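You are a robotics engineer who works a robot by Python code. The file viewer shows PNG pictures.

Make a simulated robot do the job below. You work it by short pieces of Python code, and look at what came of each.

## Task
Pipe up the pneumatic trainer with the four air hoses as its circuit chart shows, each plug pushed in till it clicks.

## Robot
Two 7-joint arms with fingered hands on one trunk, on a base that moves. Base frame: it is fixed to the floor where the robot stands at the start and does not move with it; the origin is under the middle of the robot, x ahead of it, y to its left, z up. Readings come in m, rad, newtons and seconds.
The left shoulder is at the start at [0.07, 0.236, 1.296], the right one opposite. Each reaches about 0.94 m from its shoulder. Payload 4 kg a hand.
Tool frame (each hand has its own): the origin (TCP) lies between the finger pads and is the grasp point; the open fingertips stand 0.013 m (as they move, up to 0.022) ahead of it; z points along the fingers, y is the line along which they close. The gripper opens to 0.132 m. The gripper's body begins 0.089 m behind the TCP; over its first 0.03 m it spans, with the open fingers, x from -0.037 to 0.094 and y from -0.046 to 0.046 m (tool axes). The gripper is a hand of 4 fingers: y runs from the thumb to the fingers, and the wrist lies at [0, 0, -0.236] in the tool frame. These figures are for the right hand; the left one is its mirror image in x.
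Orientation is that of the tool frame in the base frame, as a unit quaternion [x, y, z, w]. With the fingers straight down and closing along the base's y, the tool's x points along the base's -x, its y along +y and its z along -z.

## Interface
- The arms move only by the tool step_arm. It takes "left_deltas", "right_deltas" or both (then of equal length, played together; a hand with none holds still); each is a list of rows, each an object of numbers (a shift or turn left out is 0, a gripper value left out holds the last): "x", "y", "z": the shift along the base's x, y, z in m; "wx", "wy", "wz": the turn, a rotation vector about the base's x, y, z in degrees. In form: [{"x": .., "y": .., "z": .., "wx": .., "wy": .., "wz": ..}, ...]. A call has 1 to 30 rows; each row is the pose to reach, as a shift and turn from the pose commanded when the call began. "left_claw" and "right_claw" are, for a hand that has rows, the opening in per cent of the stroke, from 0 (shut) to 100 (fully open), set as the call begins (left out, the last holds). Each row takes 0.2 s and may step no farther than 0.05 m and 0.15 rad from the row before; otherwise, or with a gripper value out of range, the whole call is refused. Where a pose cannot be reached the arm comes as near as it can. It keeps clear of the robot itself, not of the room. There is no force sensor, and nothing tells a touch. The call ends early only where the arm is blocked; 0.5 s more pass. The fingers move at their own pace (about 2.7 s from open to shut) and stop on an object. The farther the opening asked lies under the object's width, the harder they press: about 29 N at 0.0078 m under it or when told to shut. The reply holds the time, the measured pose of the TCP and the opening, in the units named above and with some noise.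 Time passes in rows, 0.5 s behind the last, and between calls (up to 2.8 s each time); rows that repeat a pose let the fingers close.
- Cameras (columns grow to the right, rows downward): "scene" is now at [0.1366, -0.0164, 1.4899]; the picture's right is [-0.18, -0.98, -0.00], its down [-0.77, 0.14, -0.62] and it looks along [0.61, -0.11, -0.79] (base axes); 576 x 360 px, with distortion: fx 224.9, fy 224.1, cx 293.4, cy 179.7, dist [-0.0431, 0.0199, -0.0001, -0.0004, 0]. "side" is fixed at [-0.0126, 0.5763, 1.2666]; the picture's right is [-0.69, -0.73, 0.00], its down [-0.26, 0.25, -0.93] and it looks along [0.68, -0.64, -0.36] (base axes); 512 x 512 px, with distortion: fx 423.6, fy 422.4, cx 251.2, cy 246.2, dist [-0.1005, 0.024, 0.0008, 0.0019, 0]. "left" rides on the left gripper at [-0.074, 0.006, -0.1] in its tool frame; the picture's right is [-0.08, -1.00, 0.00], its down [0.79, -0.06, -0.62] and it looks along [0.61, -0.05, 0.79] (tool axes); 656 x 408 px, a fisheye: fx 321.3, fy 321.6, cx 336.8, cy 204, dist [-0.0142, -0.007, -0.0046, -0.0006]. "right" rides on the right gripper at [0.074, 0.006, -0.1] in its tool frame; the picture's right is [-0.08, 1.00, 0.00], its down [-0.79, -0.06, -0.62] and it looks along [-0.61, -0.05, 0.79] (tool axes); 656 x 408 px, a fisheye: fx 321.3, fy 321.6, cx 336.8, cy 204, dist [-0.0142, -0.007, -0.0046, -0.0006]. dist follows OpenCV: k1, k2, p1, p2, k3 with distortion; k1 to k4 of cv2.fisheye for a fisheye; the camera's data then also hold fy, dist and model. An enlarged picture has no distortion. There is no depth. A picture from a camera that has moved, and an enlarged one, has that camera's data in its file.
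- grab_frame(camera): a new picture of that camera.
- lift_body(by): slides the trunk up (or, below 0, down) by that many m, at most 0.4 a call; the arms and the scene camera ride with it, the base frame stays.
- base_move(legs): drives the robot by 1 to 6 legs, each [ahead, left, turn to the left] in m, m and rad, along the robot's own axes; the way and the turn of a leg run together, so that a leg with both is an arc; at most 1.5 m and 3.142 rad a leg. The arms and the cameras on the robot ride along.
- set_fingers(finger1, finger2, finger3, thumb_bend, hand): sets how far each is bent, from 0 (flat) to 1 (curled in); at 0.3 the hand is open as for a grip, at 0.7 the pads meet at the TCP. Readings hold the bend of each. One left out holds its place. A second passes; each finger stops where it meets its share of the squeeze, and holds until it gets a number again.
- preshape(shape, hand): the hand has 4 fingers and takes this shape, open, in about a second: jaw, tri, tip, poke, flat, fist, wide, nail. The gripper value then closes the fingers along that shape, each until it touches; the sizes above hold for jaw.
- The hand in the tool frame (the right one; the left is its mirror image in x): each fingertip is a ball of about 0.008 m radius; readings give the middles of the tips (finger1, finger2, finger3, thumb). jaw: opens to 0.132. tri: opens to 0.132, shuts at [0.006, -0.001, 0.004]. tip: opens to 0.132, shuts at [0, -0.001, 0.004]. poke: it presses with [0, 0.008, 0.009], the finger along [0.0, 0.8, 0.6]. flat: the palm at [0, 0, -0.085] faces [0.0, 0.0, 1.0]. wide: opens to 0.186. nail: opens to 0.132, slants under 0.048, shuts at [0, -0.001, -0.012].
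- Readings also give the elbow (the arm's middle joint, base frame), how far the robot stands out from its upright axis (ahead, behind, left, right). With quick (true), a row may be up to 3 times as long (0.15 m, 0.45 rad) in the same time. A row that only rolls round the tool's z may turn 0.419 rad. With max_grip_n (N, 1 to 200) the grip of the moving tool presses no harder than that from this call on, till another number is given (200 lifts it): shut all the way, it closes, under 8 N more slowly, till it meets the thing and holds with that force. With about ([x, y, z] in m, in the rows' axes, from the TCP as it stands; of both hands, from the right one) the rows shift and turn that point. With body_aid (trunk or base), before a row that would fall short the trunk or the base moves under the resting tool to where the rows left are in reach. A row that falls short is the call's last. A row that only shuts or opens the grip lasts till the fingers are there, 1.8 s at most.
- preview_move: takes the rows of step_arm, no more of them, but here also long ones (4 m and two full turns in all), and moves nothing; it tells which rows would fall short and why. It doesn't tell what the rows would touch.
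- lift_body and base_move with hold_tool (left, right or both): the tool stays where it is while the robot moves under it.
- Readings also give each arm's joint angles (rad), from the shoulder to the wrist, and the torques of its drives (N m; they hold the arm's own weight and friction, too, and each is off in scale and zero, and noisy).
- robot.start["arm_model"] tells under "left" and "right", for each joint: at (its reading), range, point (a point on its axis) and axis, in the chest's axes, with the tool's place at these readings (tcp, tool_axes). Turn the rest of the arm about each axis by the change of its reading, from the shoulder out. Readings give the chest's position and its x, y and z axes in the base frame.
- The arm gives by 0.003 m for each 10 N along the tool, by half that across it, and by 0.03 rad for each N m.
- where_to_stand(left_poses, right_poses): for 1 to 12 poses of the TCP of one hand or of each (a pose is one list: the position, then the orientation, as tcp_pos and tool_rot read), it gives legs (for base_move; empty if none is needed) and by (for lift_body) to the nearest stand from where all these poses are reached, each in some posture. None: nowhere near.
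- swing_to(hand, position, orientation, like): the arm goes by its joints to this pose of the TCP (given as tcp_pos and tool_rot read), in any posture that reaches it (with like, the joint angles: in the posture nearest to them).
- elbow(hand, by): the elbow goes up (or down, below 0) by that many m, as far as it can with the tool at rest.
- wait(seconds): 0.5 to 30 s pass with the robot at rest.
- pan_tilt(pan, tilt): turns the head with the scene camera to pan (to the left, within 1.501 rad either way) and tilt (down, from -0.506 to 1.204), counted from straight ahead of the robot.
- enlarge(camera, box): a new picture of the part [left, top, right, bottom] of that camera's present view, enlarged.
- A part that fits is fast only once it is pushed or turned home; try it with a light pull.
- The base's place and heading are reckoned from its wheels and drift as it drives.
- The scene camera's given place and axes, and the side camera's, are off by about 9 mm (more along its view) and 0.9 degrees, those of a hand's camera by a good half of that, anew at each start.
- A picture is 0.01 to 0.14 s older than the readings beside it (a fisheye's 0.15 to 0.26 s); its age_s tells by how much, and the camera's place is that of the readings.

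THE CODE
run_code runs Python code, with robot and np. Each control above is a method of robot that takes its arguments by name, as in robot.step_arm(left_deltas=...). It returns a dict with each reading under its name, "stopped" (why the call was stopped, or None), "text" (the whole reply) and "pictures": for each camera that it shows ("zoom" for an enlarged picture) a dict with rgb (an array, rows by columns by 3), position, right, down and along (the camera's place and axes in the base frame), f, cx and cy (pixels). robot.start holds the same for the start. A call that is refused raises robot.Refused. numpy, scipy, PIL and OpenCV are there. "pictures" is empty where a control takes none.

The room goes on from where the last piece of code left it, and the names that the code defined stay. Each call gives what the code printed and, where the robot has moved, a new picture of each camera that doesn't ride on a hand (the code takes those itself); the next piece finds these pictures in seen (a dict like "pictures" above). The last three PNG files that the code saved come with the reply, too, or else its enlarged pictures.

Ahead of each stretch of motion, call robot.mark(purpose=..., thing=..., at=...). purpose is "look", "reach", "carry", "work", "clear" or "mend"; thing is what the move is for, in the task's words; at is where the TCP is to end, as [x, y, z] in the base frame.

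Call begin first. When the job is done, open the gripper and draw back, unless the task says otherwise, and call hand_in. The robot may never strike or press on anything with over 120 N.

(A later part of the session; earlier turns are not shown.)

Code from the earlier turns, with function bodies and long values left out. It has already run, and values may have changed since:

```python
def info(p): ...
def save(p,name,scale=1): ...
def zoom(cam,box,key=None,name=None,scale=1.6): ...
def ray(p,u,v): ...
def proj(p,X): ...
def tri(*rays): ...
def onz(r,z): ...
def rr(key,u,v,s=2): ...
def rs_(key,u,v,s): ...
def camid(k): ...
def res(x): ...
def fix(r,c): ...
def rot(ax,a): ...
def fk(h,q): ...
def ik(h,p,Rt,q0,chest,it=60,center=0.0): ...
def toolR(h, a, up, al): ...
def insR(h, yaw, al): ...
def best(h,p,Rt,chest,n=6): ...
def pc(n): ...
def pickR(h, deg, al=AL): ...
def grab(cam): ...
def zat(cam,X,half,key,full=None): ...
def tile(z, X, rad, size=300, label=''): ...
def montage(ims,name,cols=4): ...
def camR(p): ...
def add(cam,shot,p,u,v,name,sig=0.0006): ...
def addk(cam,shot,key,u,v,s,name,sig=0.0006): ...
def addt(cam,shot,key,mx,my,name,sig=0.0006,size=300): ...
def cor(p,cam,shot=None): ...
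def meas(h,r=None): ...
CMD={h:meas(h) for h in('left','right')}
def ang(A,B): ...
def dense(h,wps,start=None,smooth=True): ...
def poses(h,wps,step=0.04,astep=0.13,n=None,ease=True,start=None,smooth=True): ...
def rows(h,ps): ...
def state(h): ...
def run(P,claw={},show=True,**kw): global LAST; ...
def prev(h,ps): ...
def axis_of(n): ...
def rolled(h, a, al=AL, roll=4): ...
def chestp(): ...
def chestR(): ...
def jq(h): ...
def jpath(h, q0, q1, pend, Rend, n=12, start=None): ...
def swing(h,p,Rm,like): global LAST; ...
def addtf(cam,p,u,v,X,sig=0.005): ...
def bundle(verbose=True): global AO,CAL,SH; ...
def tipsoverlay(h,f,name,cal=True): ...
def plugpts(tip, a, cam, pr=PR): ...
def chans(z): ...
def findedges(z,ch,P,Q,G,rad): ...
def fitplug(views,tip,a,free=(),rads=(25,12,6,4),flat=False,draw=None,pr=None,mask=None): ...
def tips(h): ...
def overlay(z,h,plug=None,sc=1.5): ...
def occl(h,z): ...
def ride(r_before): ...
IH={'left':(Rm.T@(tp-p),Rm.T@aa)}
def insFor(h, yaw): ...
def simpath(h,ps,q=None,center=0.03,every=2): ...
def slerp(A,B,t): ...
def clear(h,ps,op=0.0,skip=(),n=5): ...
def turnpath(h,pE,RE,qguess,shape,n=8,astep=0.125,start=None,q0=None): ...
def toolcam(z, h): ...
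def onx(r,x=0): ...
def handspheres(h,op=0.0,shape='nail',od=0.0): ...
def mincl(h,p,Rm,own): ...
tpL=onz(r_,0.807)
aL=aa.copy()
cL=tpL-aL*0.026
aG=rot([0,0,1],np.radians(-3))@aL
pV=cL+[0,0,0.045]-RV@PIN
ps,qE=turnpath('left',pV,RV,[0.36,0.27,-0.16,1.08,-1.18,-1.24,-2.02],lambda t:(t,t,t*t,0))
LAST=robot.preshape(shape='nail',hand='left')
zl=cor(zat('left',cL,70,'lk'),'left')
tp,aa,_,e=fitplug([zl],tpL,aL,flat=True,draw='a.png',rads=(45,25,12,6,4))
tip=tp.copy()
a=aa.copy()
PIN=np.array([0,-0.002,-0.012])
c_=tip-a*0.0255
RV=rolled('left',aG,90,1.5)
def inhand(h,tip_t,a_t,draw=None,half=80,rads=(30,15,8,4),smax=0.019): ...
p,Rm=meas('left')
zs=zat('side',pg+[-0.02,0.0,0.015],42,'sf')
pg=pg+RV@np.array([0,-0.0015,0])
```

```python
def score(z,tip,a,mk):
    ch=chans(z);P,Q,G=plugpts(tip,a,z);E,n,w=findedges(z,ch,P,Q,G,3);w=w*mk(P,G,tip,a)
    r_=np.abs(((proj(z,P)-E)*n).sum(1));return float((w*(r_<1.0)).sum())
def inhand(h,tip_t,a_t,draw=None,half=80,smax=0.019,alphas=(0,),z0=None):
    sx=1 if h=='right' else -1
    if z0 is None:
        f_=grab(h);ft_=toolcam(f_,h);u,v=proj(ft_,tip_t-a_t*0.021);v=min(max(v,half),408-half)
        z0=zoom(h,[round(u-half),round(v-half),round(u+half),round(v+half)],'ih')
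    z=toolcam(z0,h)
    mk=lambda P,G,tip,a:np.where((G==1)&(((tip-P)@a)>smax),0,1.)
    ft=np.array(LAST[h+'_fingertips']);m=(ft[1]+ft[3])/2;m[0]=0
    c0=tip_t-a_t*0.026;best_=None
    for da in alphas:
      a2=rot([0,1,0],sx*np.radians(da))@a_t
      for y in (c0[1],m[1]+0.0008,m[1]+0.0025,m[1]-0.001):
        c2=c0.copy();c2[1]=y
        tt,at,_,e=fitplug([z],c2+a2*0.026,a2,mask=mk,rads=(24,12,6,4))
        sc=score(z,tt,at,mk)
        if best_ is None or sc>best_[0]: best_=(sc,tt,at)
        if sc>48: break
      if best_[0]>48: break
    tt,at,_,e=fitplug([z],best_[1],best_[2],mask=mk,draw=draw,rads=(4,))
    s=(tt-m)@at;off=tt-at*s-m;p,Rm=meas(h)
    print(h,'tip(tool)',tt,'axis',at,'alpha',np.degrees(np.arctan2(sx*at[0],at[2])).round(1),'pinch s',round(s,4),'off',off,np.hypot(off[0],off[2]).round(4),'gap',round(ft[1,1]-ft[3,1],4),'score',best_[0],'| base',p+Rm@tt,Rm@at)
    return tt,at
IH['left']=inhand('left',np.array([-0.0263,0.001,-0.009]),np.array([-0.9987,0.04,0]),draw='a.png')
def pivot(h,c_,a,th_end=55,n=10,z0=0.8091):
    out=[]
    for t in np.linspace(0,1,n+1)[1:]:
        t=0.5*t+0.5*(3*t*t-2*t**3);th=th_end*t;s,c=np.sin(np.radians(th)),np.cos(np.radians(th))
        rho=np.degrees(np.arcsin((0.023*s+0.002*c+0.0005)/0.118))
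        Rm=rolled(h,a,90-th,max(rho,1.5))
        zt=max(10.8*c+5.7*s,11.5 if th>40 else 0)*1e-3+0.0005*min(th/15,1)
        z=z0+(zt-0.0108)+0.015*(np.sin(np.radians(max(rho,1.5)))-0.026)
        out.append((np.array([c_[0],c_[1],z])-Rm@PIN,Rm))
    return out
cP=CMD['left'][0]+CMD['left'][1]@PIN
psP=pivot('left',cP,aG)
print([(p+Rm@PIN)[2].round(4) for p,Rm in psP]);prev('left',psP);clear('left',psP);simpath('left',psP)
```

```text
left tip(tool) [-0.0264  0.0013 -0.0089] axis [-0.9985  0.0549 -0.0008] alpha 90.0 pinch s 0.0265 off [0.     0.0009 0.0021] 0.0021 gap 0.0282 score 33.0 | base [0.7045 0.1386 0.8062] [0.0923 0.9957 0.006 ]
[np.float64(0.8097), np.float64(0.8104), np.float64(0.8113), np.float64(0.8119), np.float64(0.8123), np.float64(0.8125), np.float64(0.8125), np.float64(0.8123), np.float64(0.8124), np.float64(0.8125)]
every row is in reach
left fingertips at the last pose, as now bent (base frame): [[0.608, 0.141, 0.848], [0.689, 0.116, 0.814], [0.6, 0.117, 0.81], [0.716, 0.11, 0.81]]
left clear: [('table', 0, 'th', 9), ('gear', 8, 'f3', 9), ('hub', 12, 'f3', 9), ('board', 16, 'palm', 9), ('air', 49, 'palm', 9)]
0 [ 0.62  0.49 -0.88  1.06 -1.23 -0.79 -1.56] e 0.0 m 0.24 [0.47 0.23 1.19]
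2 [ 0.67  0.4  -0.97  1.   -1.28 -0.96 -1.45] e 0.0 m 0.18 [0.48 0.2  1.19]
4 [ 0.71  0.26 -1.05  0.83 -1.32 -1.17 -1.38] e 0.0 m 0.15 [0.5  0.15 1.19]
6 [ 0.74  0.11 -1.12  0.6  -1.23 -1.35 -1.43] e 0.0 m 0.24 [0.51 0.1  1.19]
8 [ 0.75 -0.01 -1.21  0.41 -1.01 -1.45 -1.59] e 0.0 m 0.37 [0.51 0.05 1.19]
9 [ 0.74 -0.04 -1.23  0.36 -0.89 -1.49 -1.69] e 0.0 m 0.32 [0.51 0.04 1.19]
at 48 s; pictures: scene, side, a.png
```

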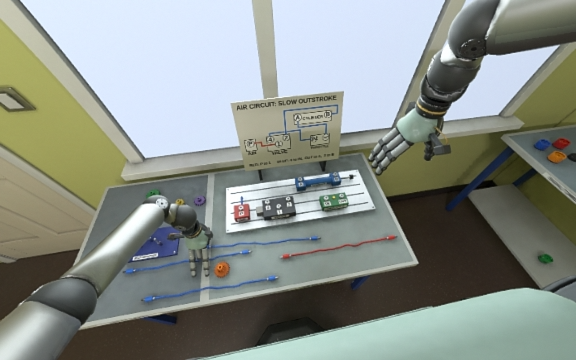

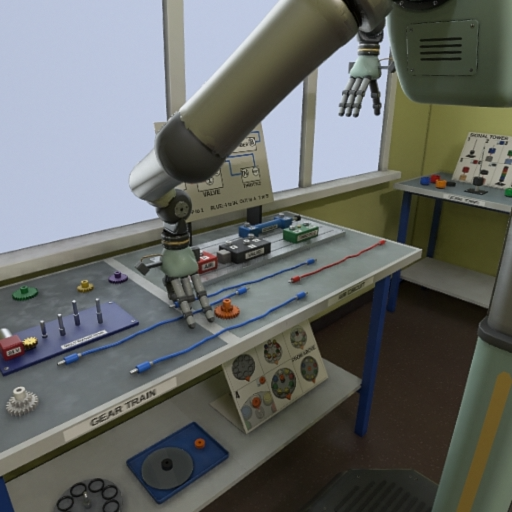

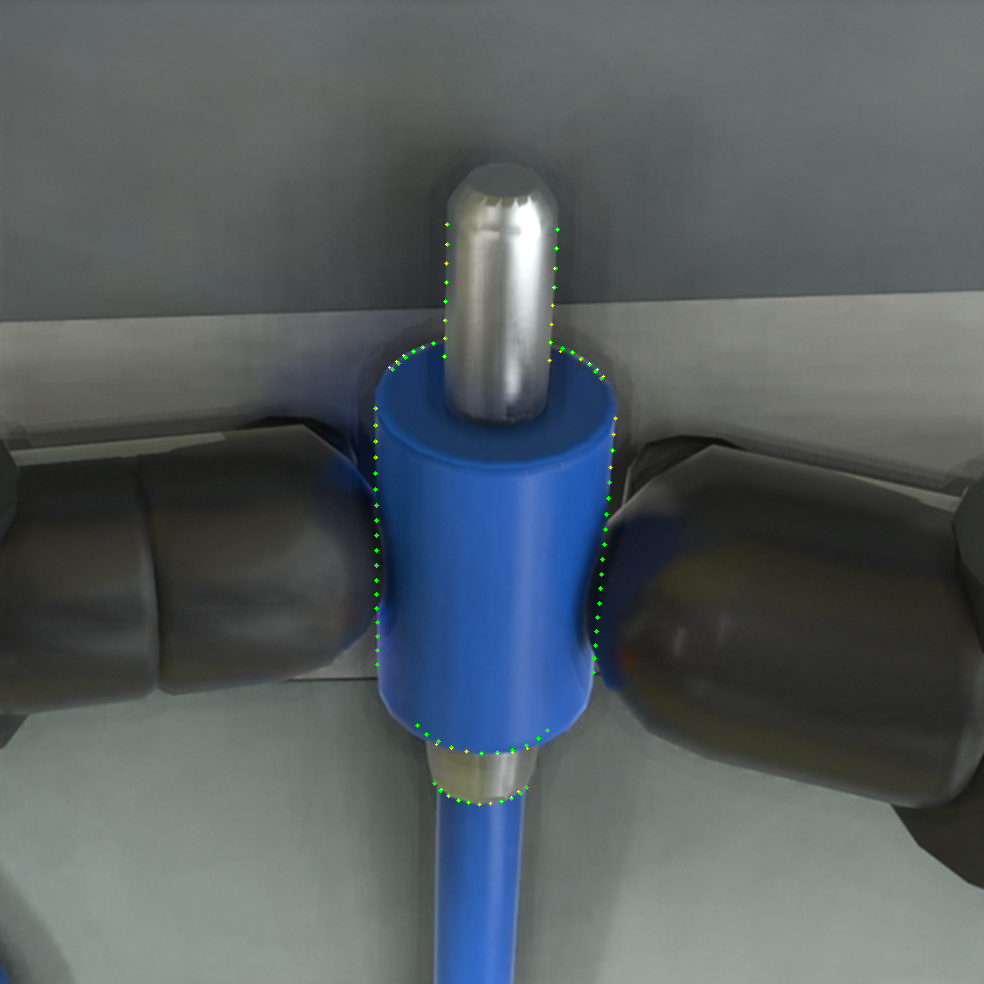

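```python
psP=pivot('left',cP,aG,th_end=52,z0=0.8096)
robot.mark(purpose='work',thing='first blue hose, left plug',at=[float(v) for v in psP[-1][0]])
run({'left':psP});tips('left')
tt,at=IH['left'];c0=tt-at*0.0265;a2=rot([0,1,0],np.radians(35))@at;print(a2)
IH['left']=inhand('left',c0+a2*0.0265,a2,draw='a.png',alphas=(0,10,-10,20))
zs=zat('side',cP+[-0.02,0.0,0.015],42,'sf');save(zs,'b.png',2)
```

```text
left tcp [0.7017 0.1208 0.8088] err mm [ 0.1 -1.2  2.8] rot err [0.09 0.73 0.1 ] w 0.0068 
  q [0.766, -0.031, -1.236, 0.365, -1.068, -1.429, -1.543] elbow [0.513, 0.0489, 1.1992] 
  tq [15.96, -2.01, 1.51, 3.05, 0.04, -0.61, 0.2] chest [0.1987, -0.1519, 1.4404]
tool [[-0.0227, 0.0776, 0.0035], [-0.0002, 0.0113, -0.01], [0.0232, 0.0875, -0.0012], [0.0002, -0.0143, -0.0122]] [0.26, 0.73, 0.17, 0.57]
base [[0.6315, 0.1481, 0.8383], [0.6907, 0.1146, 0.8171], [0.6112, 0.1188, 0.8074], [0.7155, 0.1089, 0.8135]]
[-0.8184  0.0549  0.572 ]
left tip(tool) [-0.015  -0.0013  0.0145] axis [-0.7006 -0.0049  0.7135] alpha 44.5 pinch s 0.0288 off [0.0051 0.0004 0.005 ] 0.0072 gap 0.0256 score 51.0 | base [0.7065 0.141  0.8114] [0.1701 0.9793 0.1094]
at 51 s; pictures: scene, side, a.png, b.png
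```

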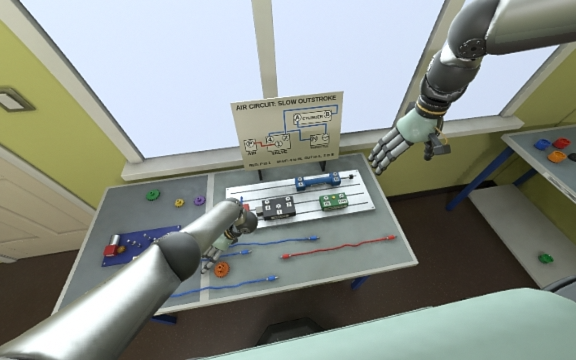

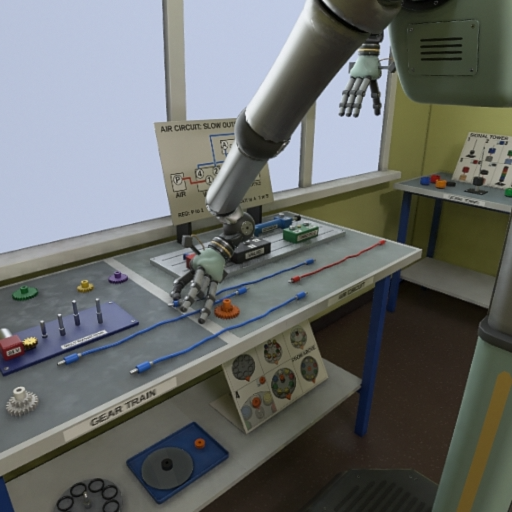

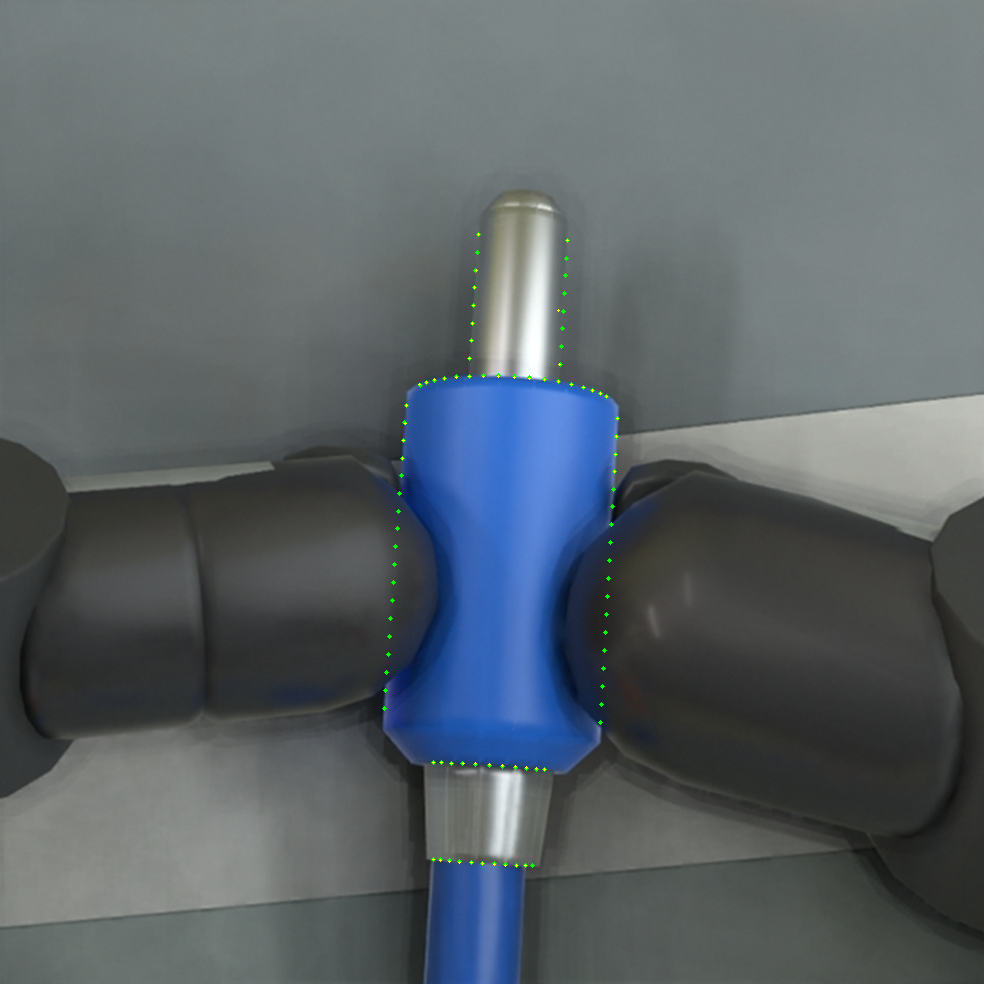

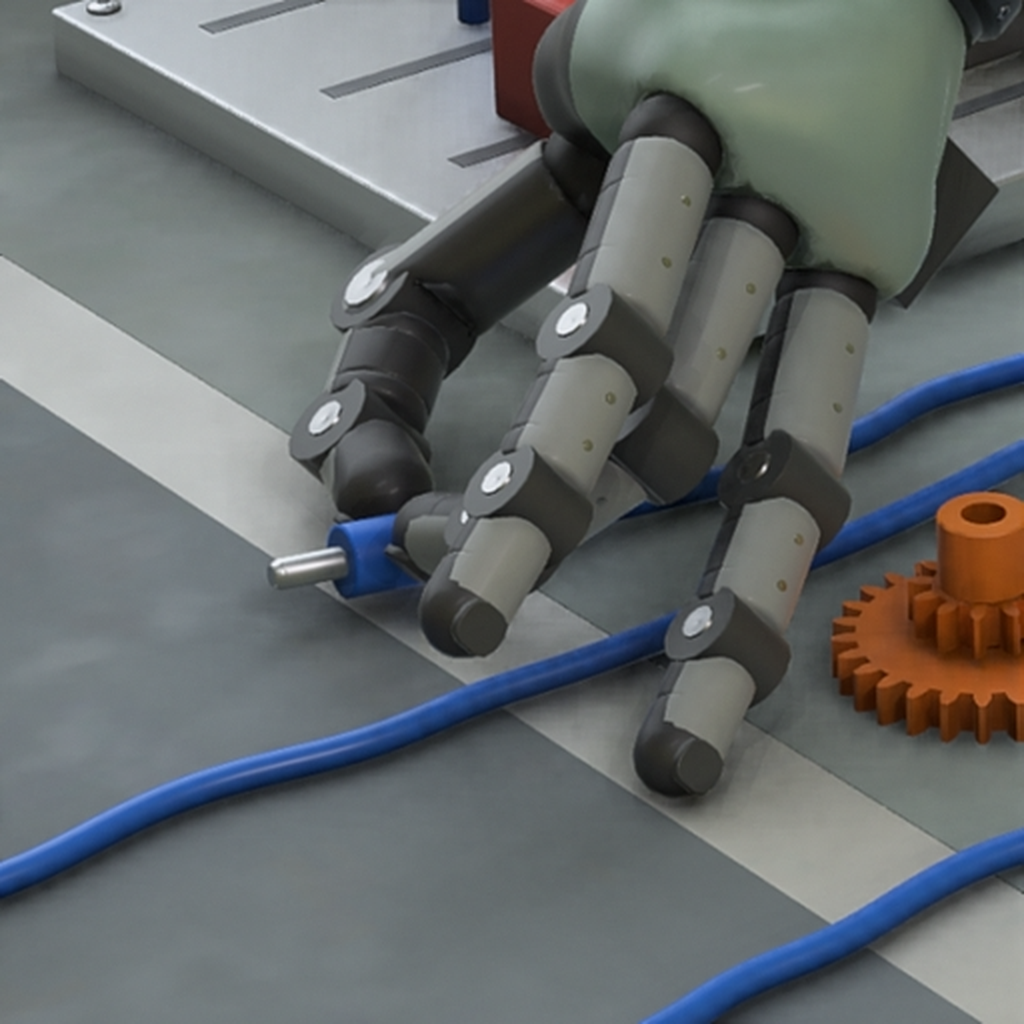

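```python
robot.mark(purpose='mend',thing='first blue hose, left plug',at=[float(v) for v in pg])
back=[(p+[0,0,0.002],Rm) for p,Rm in psP[::-1][1:]]
back=[back[i] for i in (0,1,2,3,4,5,6,7,8)]+[(pg+[0,0,0.0005],RV)]
run({'left':back},{'left':17},max_grip_n=200);tips('left')
IH['left']=inhand('left',np.array([-0.0264,0.0,-0.009]),np.array([-0.9985,0.03,0]),draw='a.png',smax=1)
```

```text
left tcp [0.7012 0.1133 0.797 ] err mm [ 0.1  0.8 -0.3] rot err [-0.1  -0.19 -0.1 ] w 0.022 
  q [0.614, 0.531, -0.892, 1.094, -1.211, -0.7, -1.567] elbow [0.458, 0.2405, 1.1954] 
  tq [15.64, 4.23, 5.32, 4.77, -0.03, -0.1, -0.07] chest [0.1991, -0.1499, 1.44]
tool [[-0.0235, 0.1027, -0.013], [0.0007, 0.0194, -0.0106], [0.0236, 0.1016, -0.0117], [-0.0002, -0.021, -0.0133]] [0.01, 0.68, 0.02, 0.52]
base [[0.6035, 0.1519, 0.8123], [0.6822, 0.1155, 0.808], [0.5975, 0.1051, 0.811], [0.7223, 0.1103, 0.8098]]
left tip(tool) [-0.0287 -0.0006 -0.0084] axis [-0.9999  0.0108  0.005 ] alpha 89.7 pinch s 0.0287 off [ 0.     -0.0001  0.0034] 0.0034 gap 0.0404 score 62.0 | base [0.7062 0.1416 0.8054] [ 0.1387  0.9903 -0.0064]
at 53 s; pictures: scene, side, a.png
```

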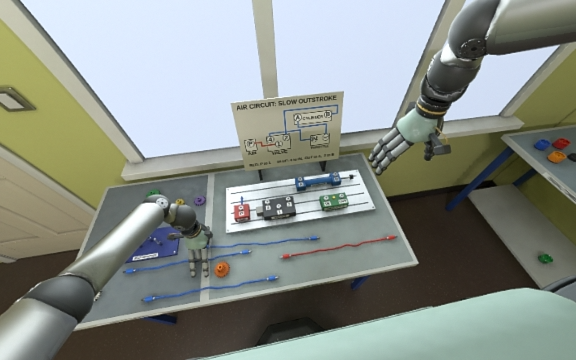

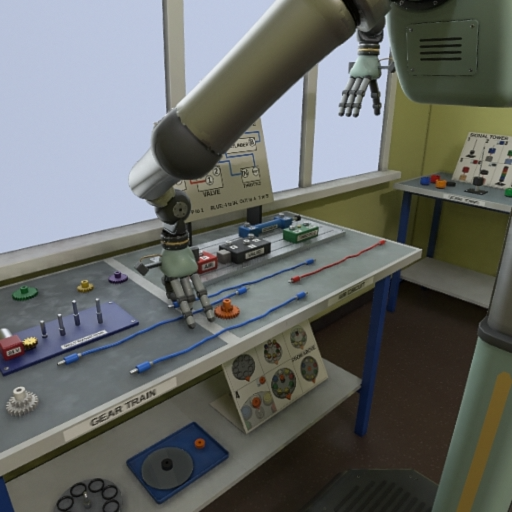

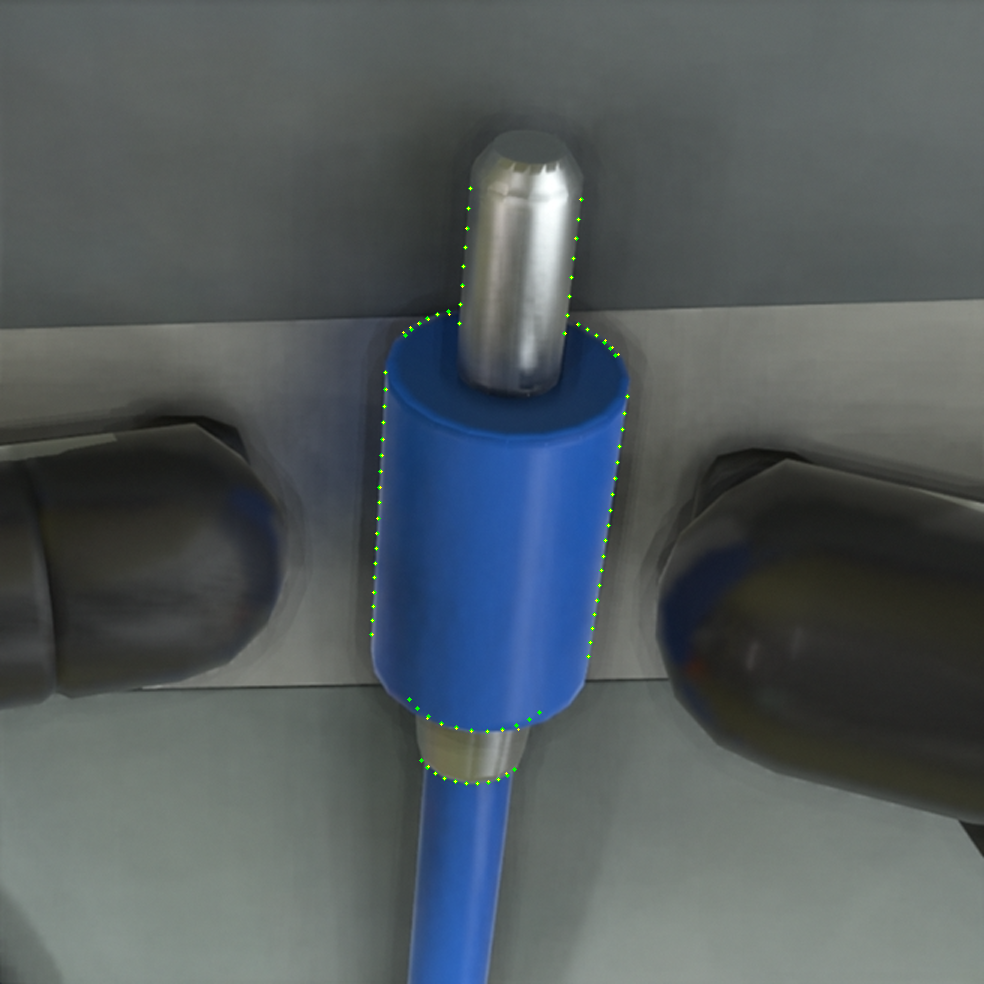

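```python
pg=pg+aG*0.0035+[0,0,-0.0008]
robot.mark(purpose='reach',thing='first blue hose, left plug',at=[float(v) for v in pg])
run({'left':[(pg,RV)]*4},{'left':8});tips('left');print(LAST['time_s'])
tt,at=IH['left']
IH['left']=inhand('left',tt-at*0.0035,at,draw='a.png')
```

```text
left tcp [0.7017 0.1162 0.7971] err mm [0.1 0.3 1.1] rot err [-0.07  0.29  0.06] w 0.0094 
  q [0.62, 0.529, -0.894, 1.079, -1.215, -0.695, -1.574] elbow [0.4636, 0.2388, 1.1988] 
  tq [14.79, 4.05, 5.16, 4.18, 0.26, -0.09, 0.02] chest [0.1987, -0.1502, 1.4401]
tool [[-0.0232, 0.0969, -0.0067], [0.0006, 0.0108, -0.0124], [0.0237, 0.0968, -0.0069], [-0.0007, -0.0158, -0.0128]] [0.07, 0.74, 0.07, 0.9]
base [[0.6095, 0.1533, 0.8068], [0.6913, 0.1172, 0.8098], [0.6027, 0.1069, 0.8071], [0.7178, 0.1145, 0.8094]]
54.4
left tip(tool) [-0.0253 -0.0015 -0.0111] axis [-0.9999  0.0095 -0.0099] alpha 90.6 pinch s 0.0253 off [-0.      0.0007  0.0017] 0.0017 gap 0.0266 score 31.0 | base [0.7073 0.141  0.8081] [0.1376 0.9905 0.0079]
at 54 s; pictures: scene, side, a.png
```

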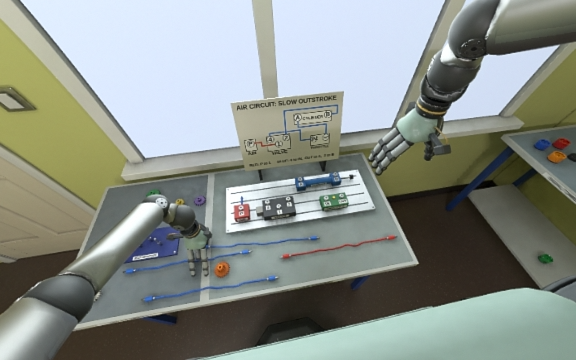

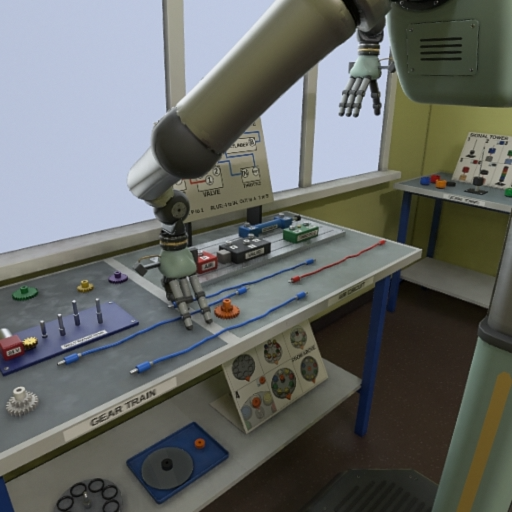

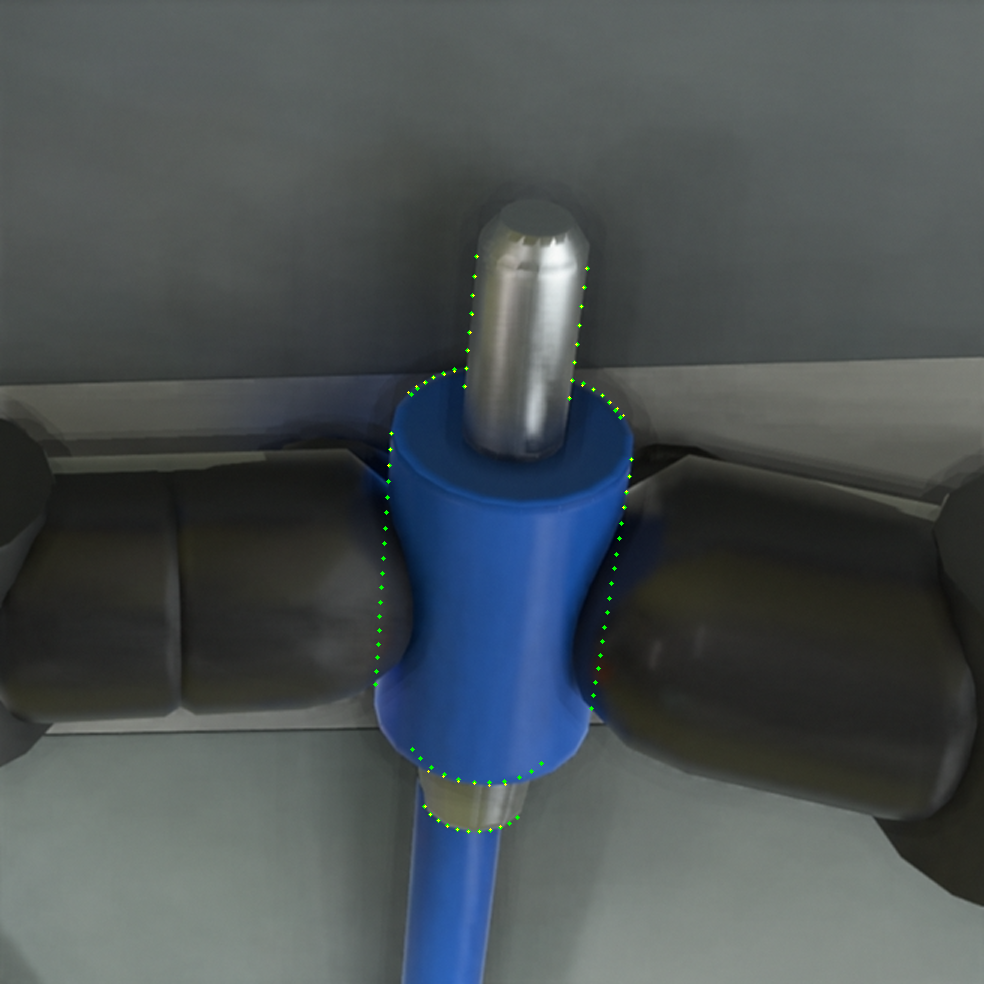

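```python
LAST=robot.set_fingers(finger1=0,finger3=0,hand='left');state('left');tips('left')
IH['left']=inhand('left',*IH['left'],draw='a.png')
```

```text
left tcp [0.7022 0.1164 0.7969] err mm [0.6 0.5 0.9] rot err [-0.02 -0.12  0.06] w 0.1053 
  q [0.614, 0.534, -0.894, 1.087, -1.206, -0.695, -1.576] elbow [0.4634, 0.2405, 1.1963] 
  tq [14.65, 5.01, 4.99, 4.73, 0.17, -0.2, 0.01] chest [0.1988, -0.1502, 1.44]
tool [[-0.0232, 0.1029, -0.012], [0.0, 0.0118, -0.0123], [0.0231, 0.1026, -0.0129], [-0.0001, -0.014, -0.0139]] [0.01, 0.73, 0.0, 0.9]
base [[0.6041, 0.1544, 0.8114], [0.6908, 0.1181, 0.8095], [0.5977, 0.1086, 0.8123], [0.7164, 0.1144, 0.8105]]
left tip(tool) [-0.0251 -0.0008 -0.0101] axis [-0.9999  0.0106 -0.0035] alpha 90.2 pinch s 0.0251 off [-0.     0.     0.003] 0.003 gap 0.0258 score 28.0 | base [0.7069 0.1411 0.807 ] [0.1364 0.9907 0.0034]
at 55 s; pictures: scene, side, a.png
```

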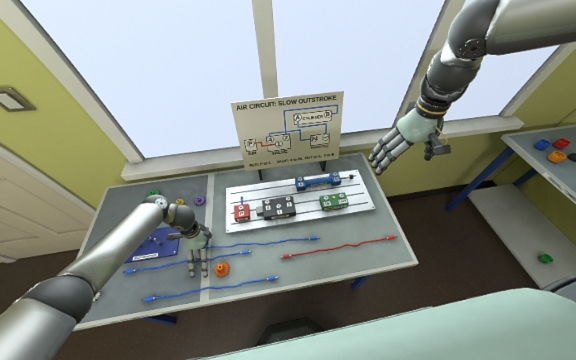

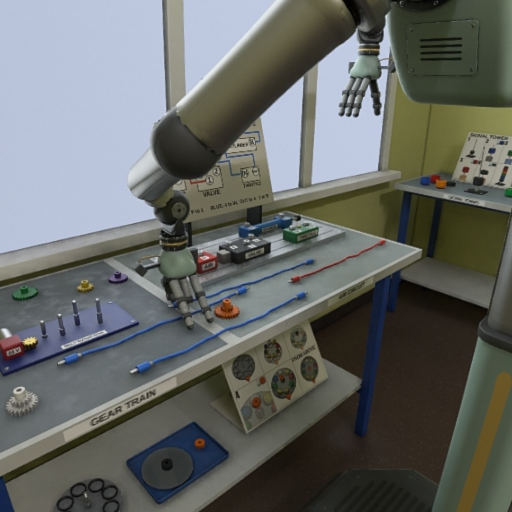

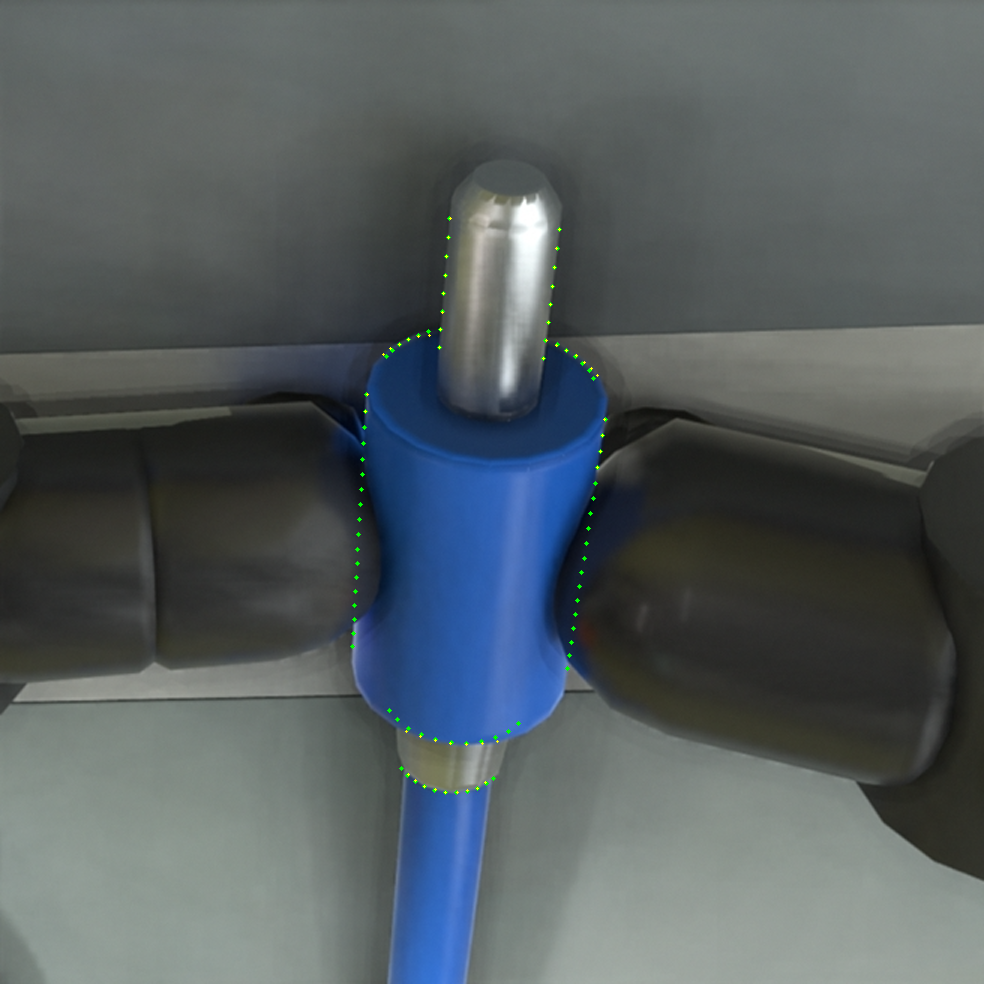

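```python
cP=CMD['left'][0]+CMD['left'][1]@PIN
psP=pivot('left',cP,aG,th_end=52,z0=0.8094)
robot.mark(purpose='work',thing='first blue hose, left plug',at=[float(v) for v in psP[-1][0]])
run({'left':psP[:6]});tips('left')
tt,at=IH['left'];c0=tt-at*0.0255;a2=rot([0,1,0],np.radians(20))@at
IH['left']=inhand('left',c0+a2*0.0255,a2,draw='a.png',alphas=(0,10,-10,-20))
zs=zat('side',cP+[-0.02,0.0,0.015],42,'sf');save(zs,'b.png',2)
```

```text
left tcp [0.7025 0.1209 0.8027] err mm [ 0.8 -1.5 -0.2] rot err [-0.12 -0.14 -0.15] w 0.1054 
  q [0.728, 0.229, -1.086, 0.78, -1.321, -1.229, -1.358] elbow [0.5065, 0.1366, 1.1936] 
  tq [16.3, 0.64, 3.61, 4.4, -0.36, -0.51, 0.02] chest [0.2, -0.1507, 1.4407]
tool [[-0.0232, 0.1029, -0.012], [0.0013, 0.0115, -0.0121], [0.0231, 0.1026, -0.0129], [-0.0005, -0.0161, -0.0132]] [0.01, 0.74, 0.0, 0.9]
base [[0.6062, 0.1489, 0.8375], [0.6912, 0.115, 0.8135], [0.5977, 0.1101, 0.8136], [0.7187, 0.1117, 0.8121]]
left tip(tool) [-0.0194 -0.0024  0.0065] axis [-0.8687 -0.0195  0.4949] alpha 60.3 pinch s 0.0263 off [0.0035 0.0004 0.0062] 0.0071 gap 0.0276 score 46.0 | base [0.7084 0.1401 0.8072] [0.175  0.9836 0.0437]
at 57 s; pictures: scene, side, a.png, b.png
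```

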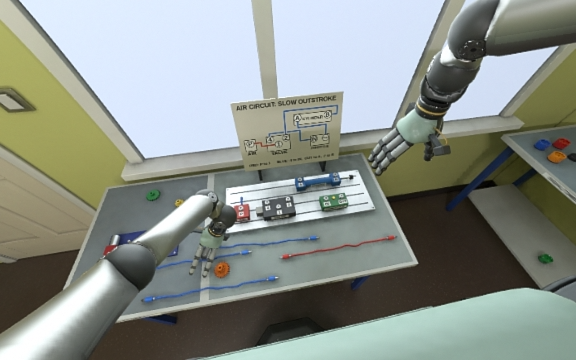

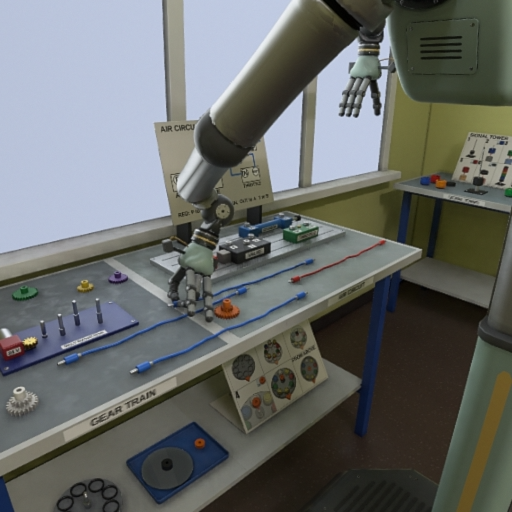

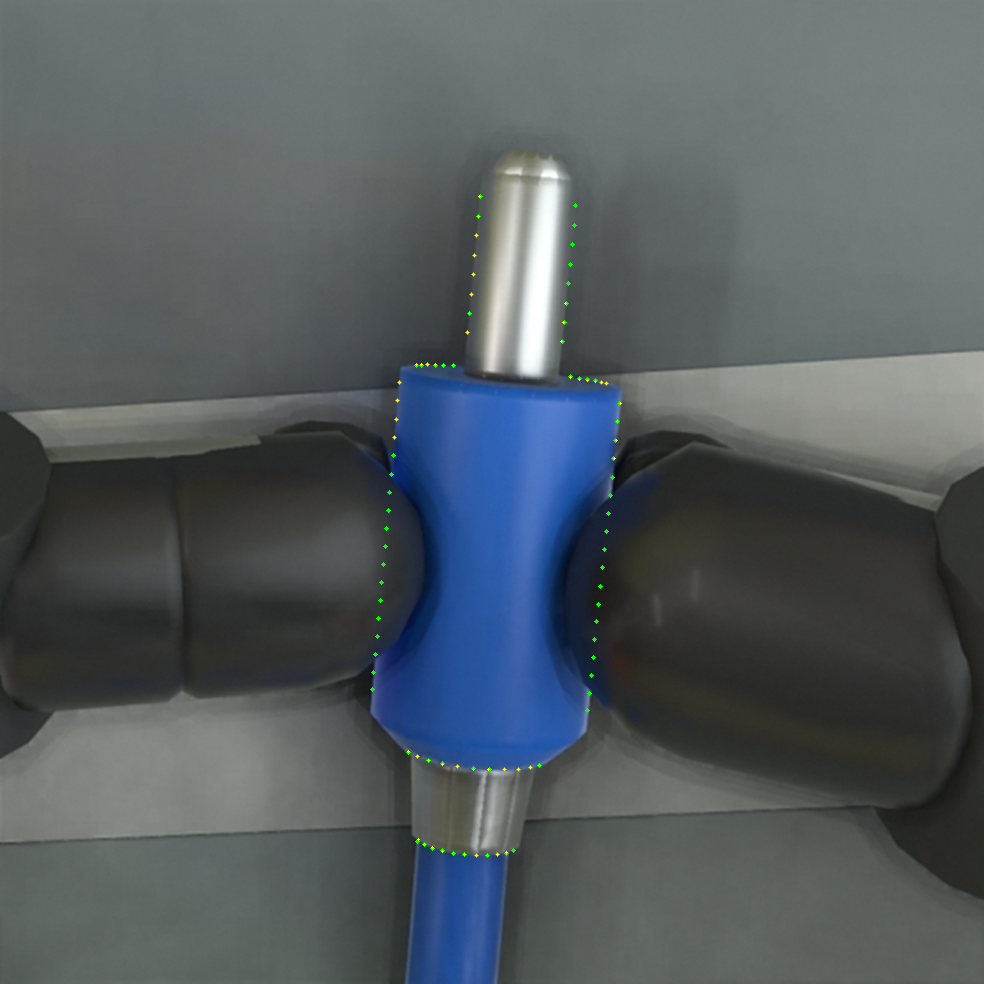

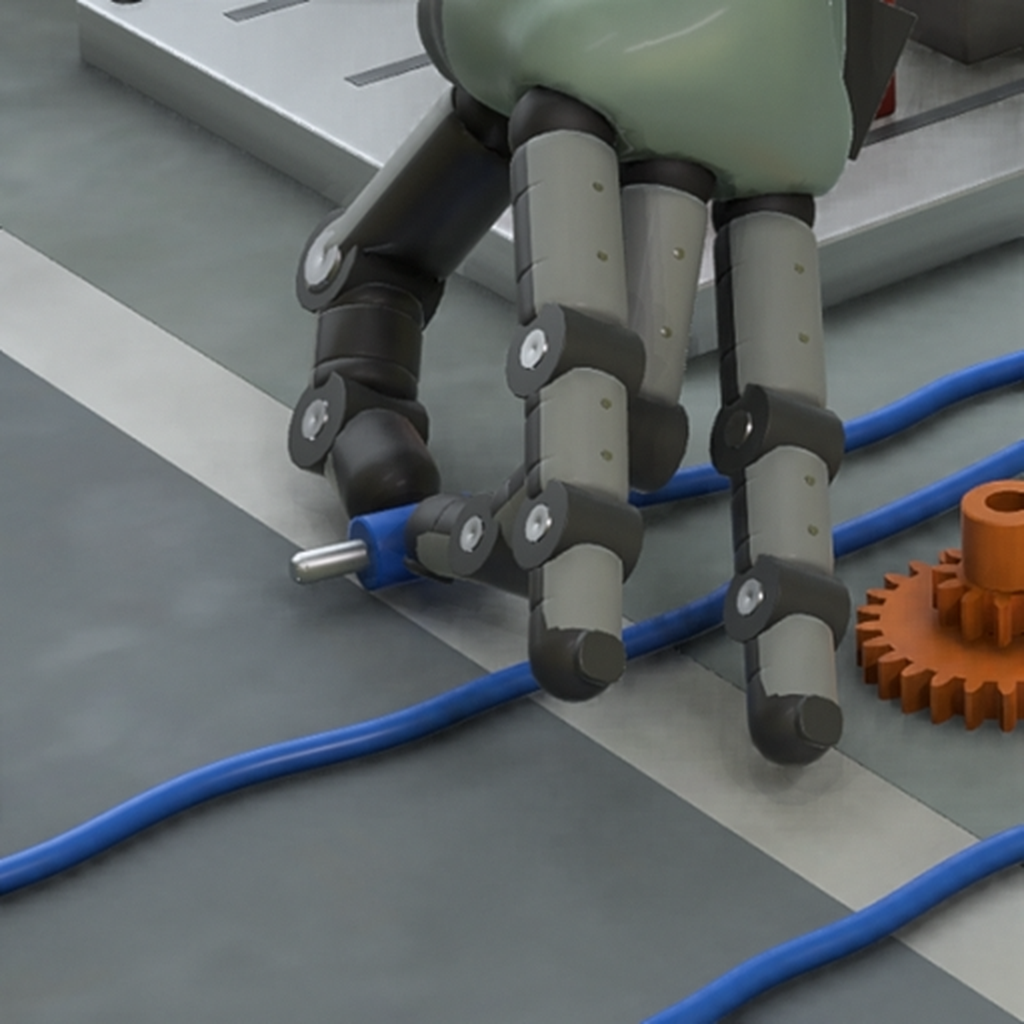

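```python
robot.mark(purpose='mend',thing='first blue hose, left plug',at=[float(v) for v in pg])
run({'left':psP[:5][::-1]+[(pg,RV)]});tips('left')
IH['left']=inhand('left',np.array([-0.0251,-0.0008,-0.0101]),np.array([-0.9999,0.0106,0]),draw='a.png',alphas=(0,10,-10,-20))
zs=zat('side',cP+[-0.02,-0.06,0.0],60,'sf');save(zs,'b.png',2)
```

```text
left tcp [0.7016 0.1156 0.7981] err mm [-0.  -0.3  2.1] rot err [ 0.09  0.28 -0.26] w 0.1052 
  q [0.62, 0.525, -0.89, 1.073, -1.213, -0.7, -1.581] elbow [0.4636, 0.2373, 1.2003] 
  tq [13.21, 4.07, 4.6, 4.08, 0.3, 0.17, -0.03] chest [0.1988, -0.1501, 1.4424]
tool [[-0.0232, 0.1029, -0.012], [0.0001, 0.0098, -0.0128], [0.0231, 0.1026, -0.0129], [0.0004, -0.0153, -0.0136]] [0.01, 0.74, 0.0, 0.91]
base [[0.6039, 0.1541, 0.8133], [0.6923, 0.1169, 0.8112], [0.5971, 0.1083, 0.8142], [0.7171, 0.1128, 0.8112]]
left tip(tool) [-0.0245 -0.002  -0.0071] axis [-0.9999 -0.0086  0.0145] alpha 89.2 pinch s 0.0246 off [0.0001 0.0009 0.0058] 0.0058 gap 0.0251 score 33.0 | base [0.7075 0.1394 0.8051] [ 0.1604  0.987  -0.0143]
at 59 s; pictures: scene, side, a.png, b.png
```

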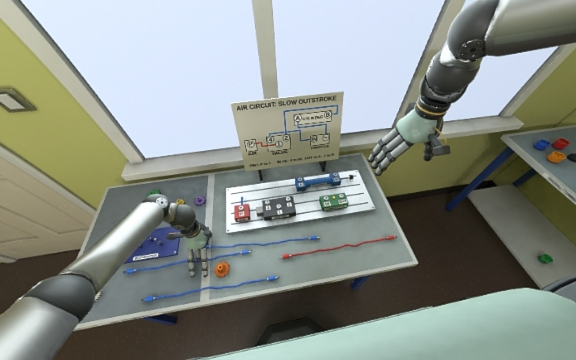

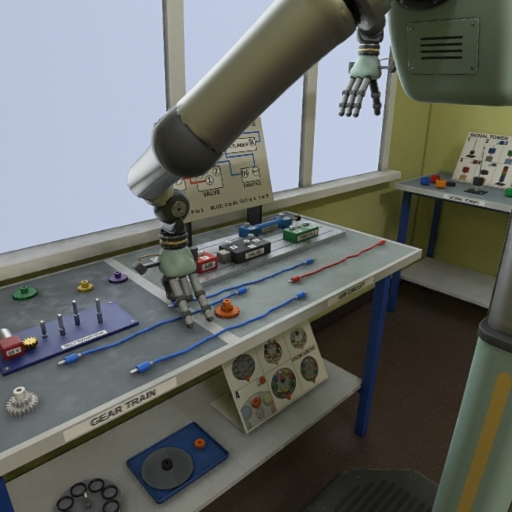

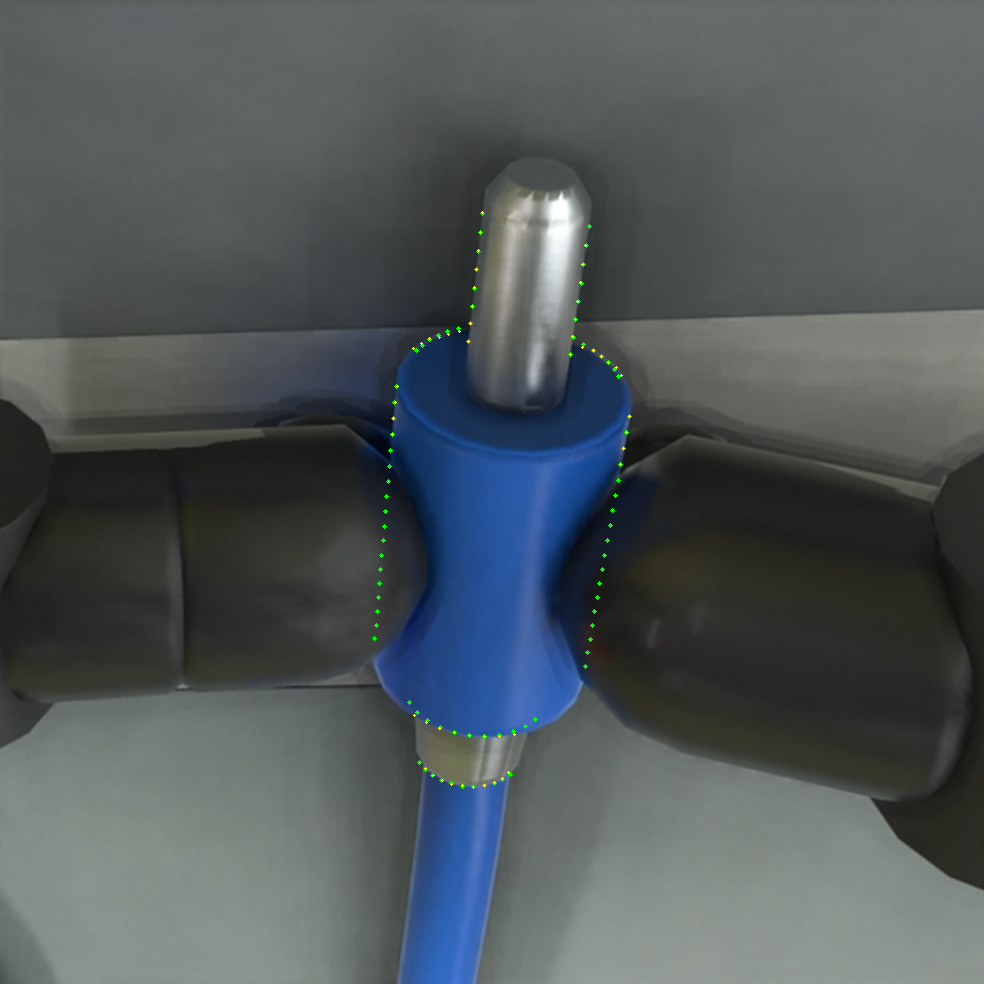

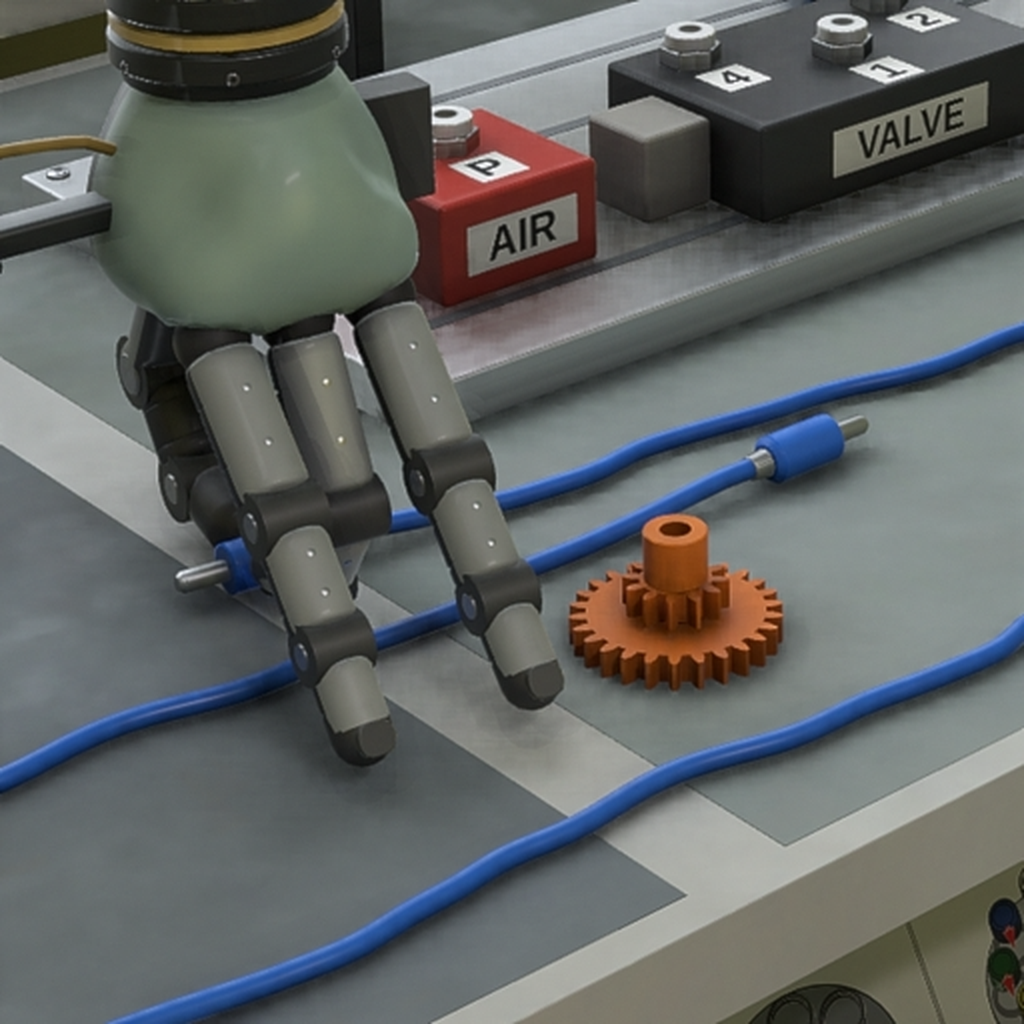

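```python
run({'left':[(pg,RV)]*2},{'left':14});tips('left')
IH['left']=inhand('left',np.array([-0.0245,-0.002,-0.009]),np.array([-0.9999,0,0]),draw='a.png',smax=1)
robot.mark(purpose='reach',thing='first blue hose, left plug',at=[float(v) for v in pg])
run({'left':[(pg,RV)]*3},{'left':7});tips('left')
LAST=robot.set_fingers(finger1=0,finger3=0,hand='left');tips('left')
IH['left']=inhand('left',*IH['left'],draw='b.png')
```

```text
left tcp [0.7014 0.115  0.7955] err mm [-0.2 -0.9 -0.5] rot err [ 0.09  0.28 -0.1 ] w 0.0186 
  q [0.62, 0.524, -0.894, 1.07, -1.208, -0.7, -1.585] elbow [0.4641, 0.2375, 1.1984] 
  tq [15.88, 4.06, 4.92, 4.88, -0.2, -0.16, 0.01] chest [0.1996, -0.1499, 1.441]
tool [[-0.0232, 0.1029, -0.012], [-0.0004, 0.0157, -0.0116], [0.0231, 0.1026, -0.0129], [-0.0004, -0.0197, -0.0139]] [0.01, 0.71, 0.0, 0.52]
base [[0.6035, 0.1533, 0.8107], [0.6863, 0.1177, 0.8076], [0.5969, 0.1074, 0.8116], [0.7214, 0.1124, 0.8088]]
left tip(tool) [-0.0249 -0.0004 -0.0104] axis [-1.      0.0045 -0.0012] alpha 90.1 pinch s 0.0249 off [0.     0.0015 0.0024] 0.0024 gap 0.0354 score 59.0 | base [0.7058 0.1395 0.8059] [0.1451 0.9894 0.0018]
left tcp [0.701  0.1149 0.7975] err mm [-0.6 -1.   1.5] rot err [ 0.39  0.99 -0.27] w 0.0101 
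  q [0.628, 0.515, -0.892, 1.052, -1.227, -0.7, -1.581] elbow [0.4658, 0.2374, 1.199] 
  tq [15.28, 3.54, 5.04, 4.1, 0.51, -0.08, 0.0] chest [0.1997, -0.1504, 1.4406]
tool [[-0.023, 0.0933, -0.0039], [0.0002, 0.0112, -0.012], [0.0227, 0.0935, -0.0051], [-0.0002, -0.0143, -0.0129]] [0.11, 0.73, 0.1, 0.9]
base [[0.6126, 0.1518, 0.8056], [0.6904, 0.1163, 0.81], [0.6054, 0.1066, 0.8066], [0.7157, 0.1128, 0.8098]]
tool [[-0.0229, 0.104, -0.013], [-0.0003, 0.0132, -0.0117], [0.0234, 0.1021, -0.0121], [0.0, -0.0149, -0.0128]] [0.0, 0.73, 0.01, 0.89]
base [[0.6031, 0.1532, 0.8137], [0.6895, 0.1175, 0.8094], [0.5982, 0.1071, 0.8125], [0.7173, 0.1131, 0.8096]]
left tip(tool) [-0.0251 -0.0003 -0.0092] axis [-1.     -0.0006 -0.0015] alpha 90.1 pinch s 0.0251 off [-0.      0.0006  0.0031] 0.0031 gap 0.0281 score 32.0 | base [0.7065 0.1401 0.8067] [0.1474 0.989  0.0076]
at 63 s; pictures: scene, side, a.png, b.png
```

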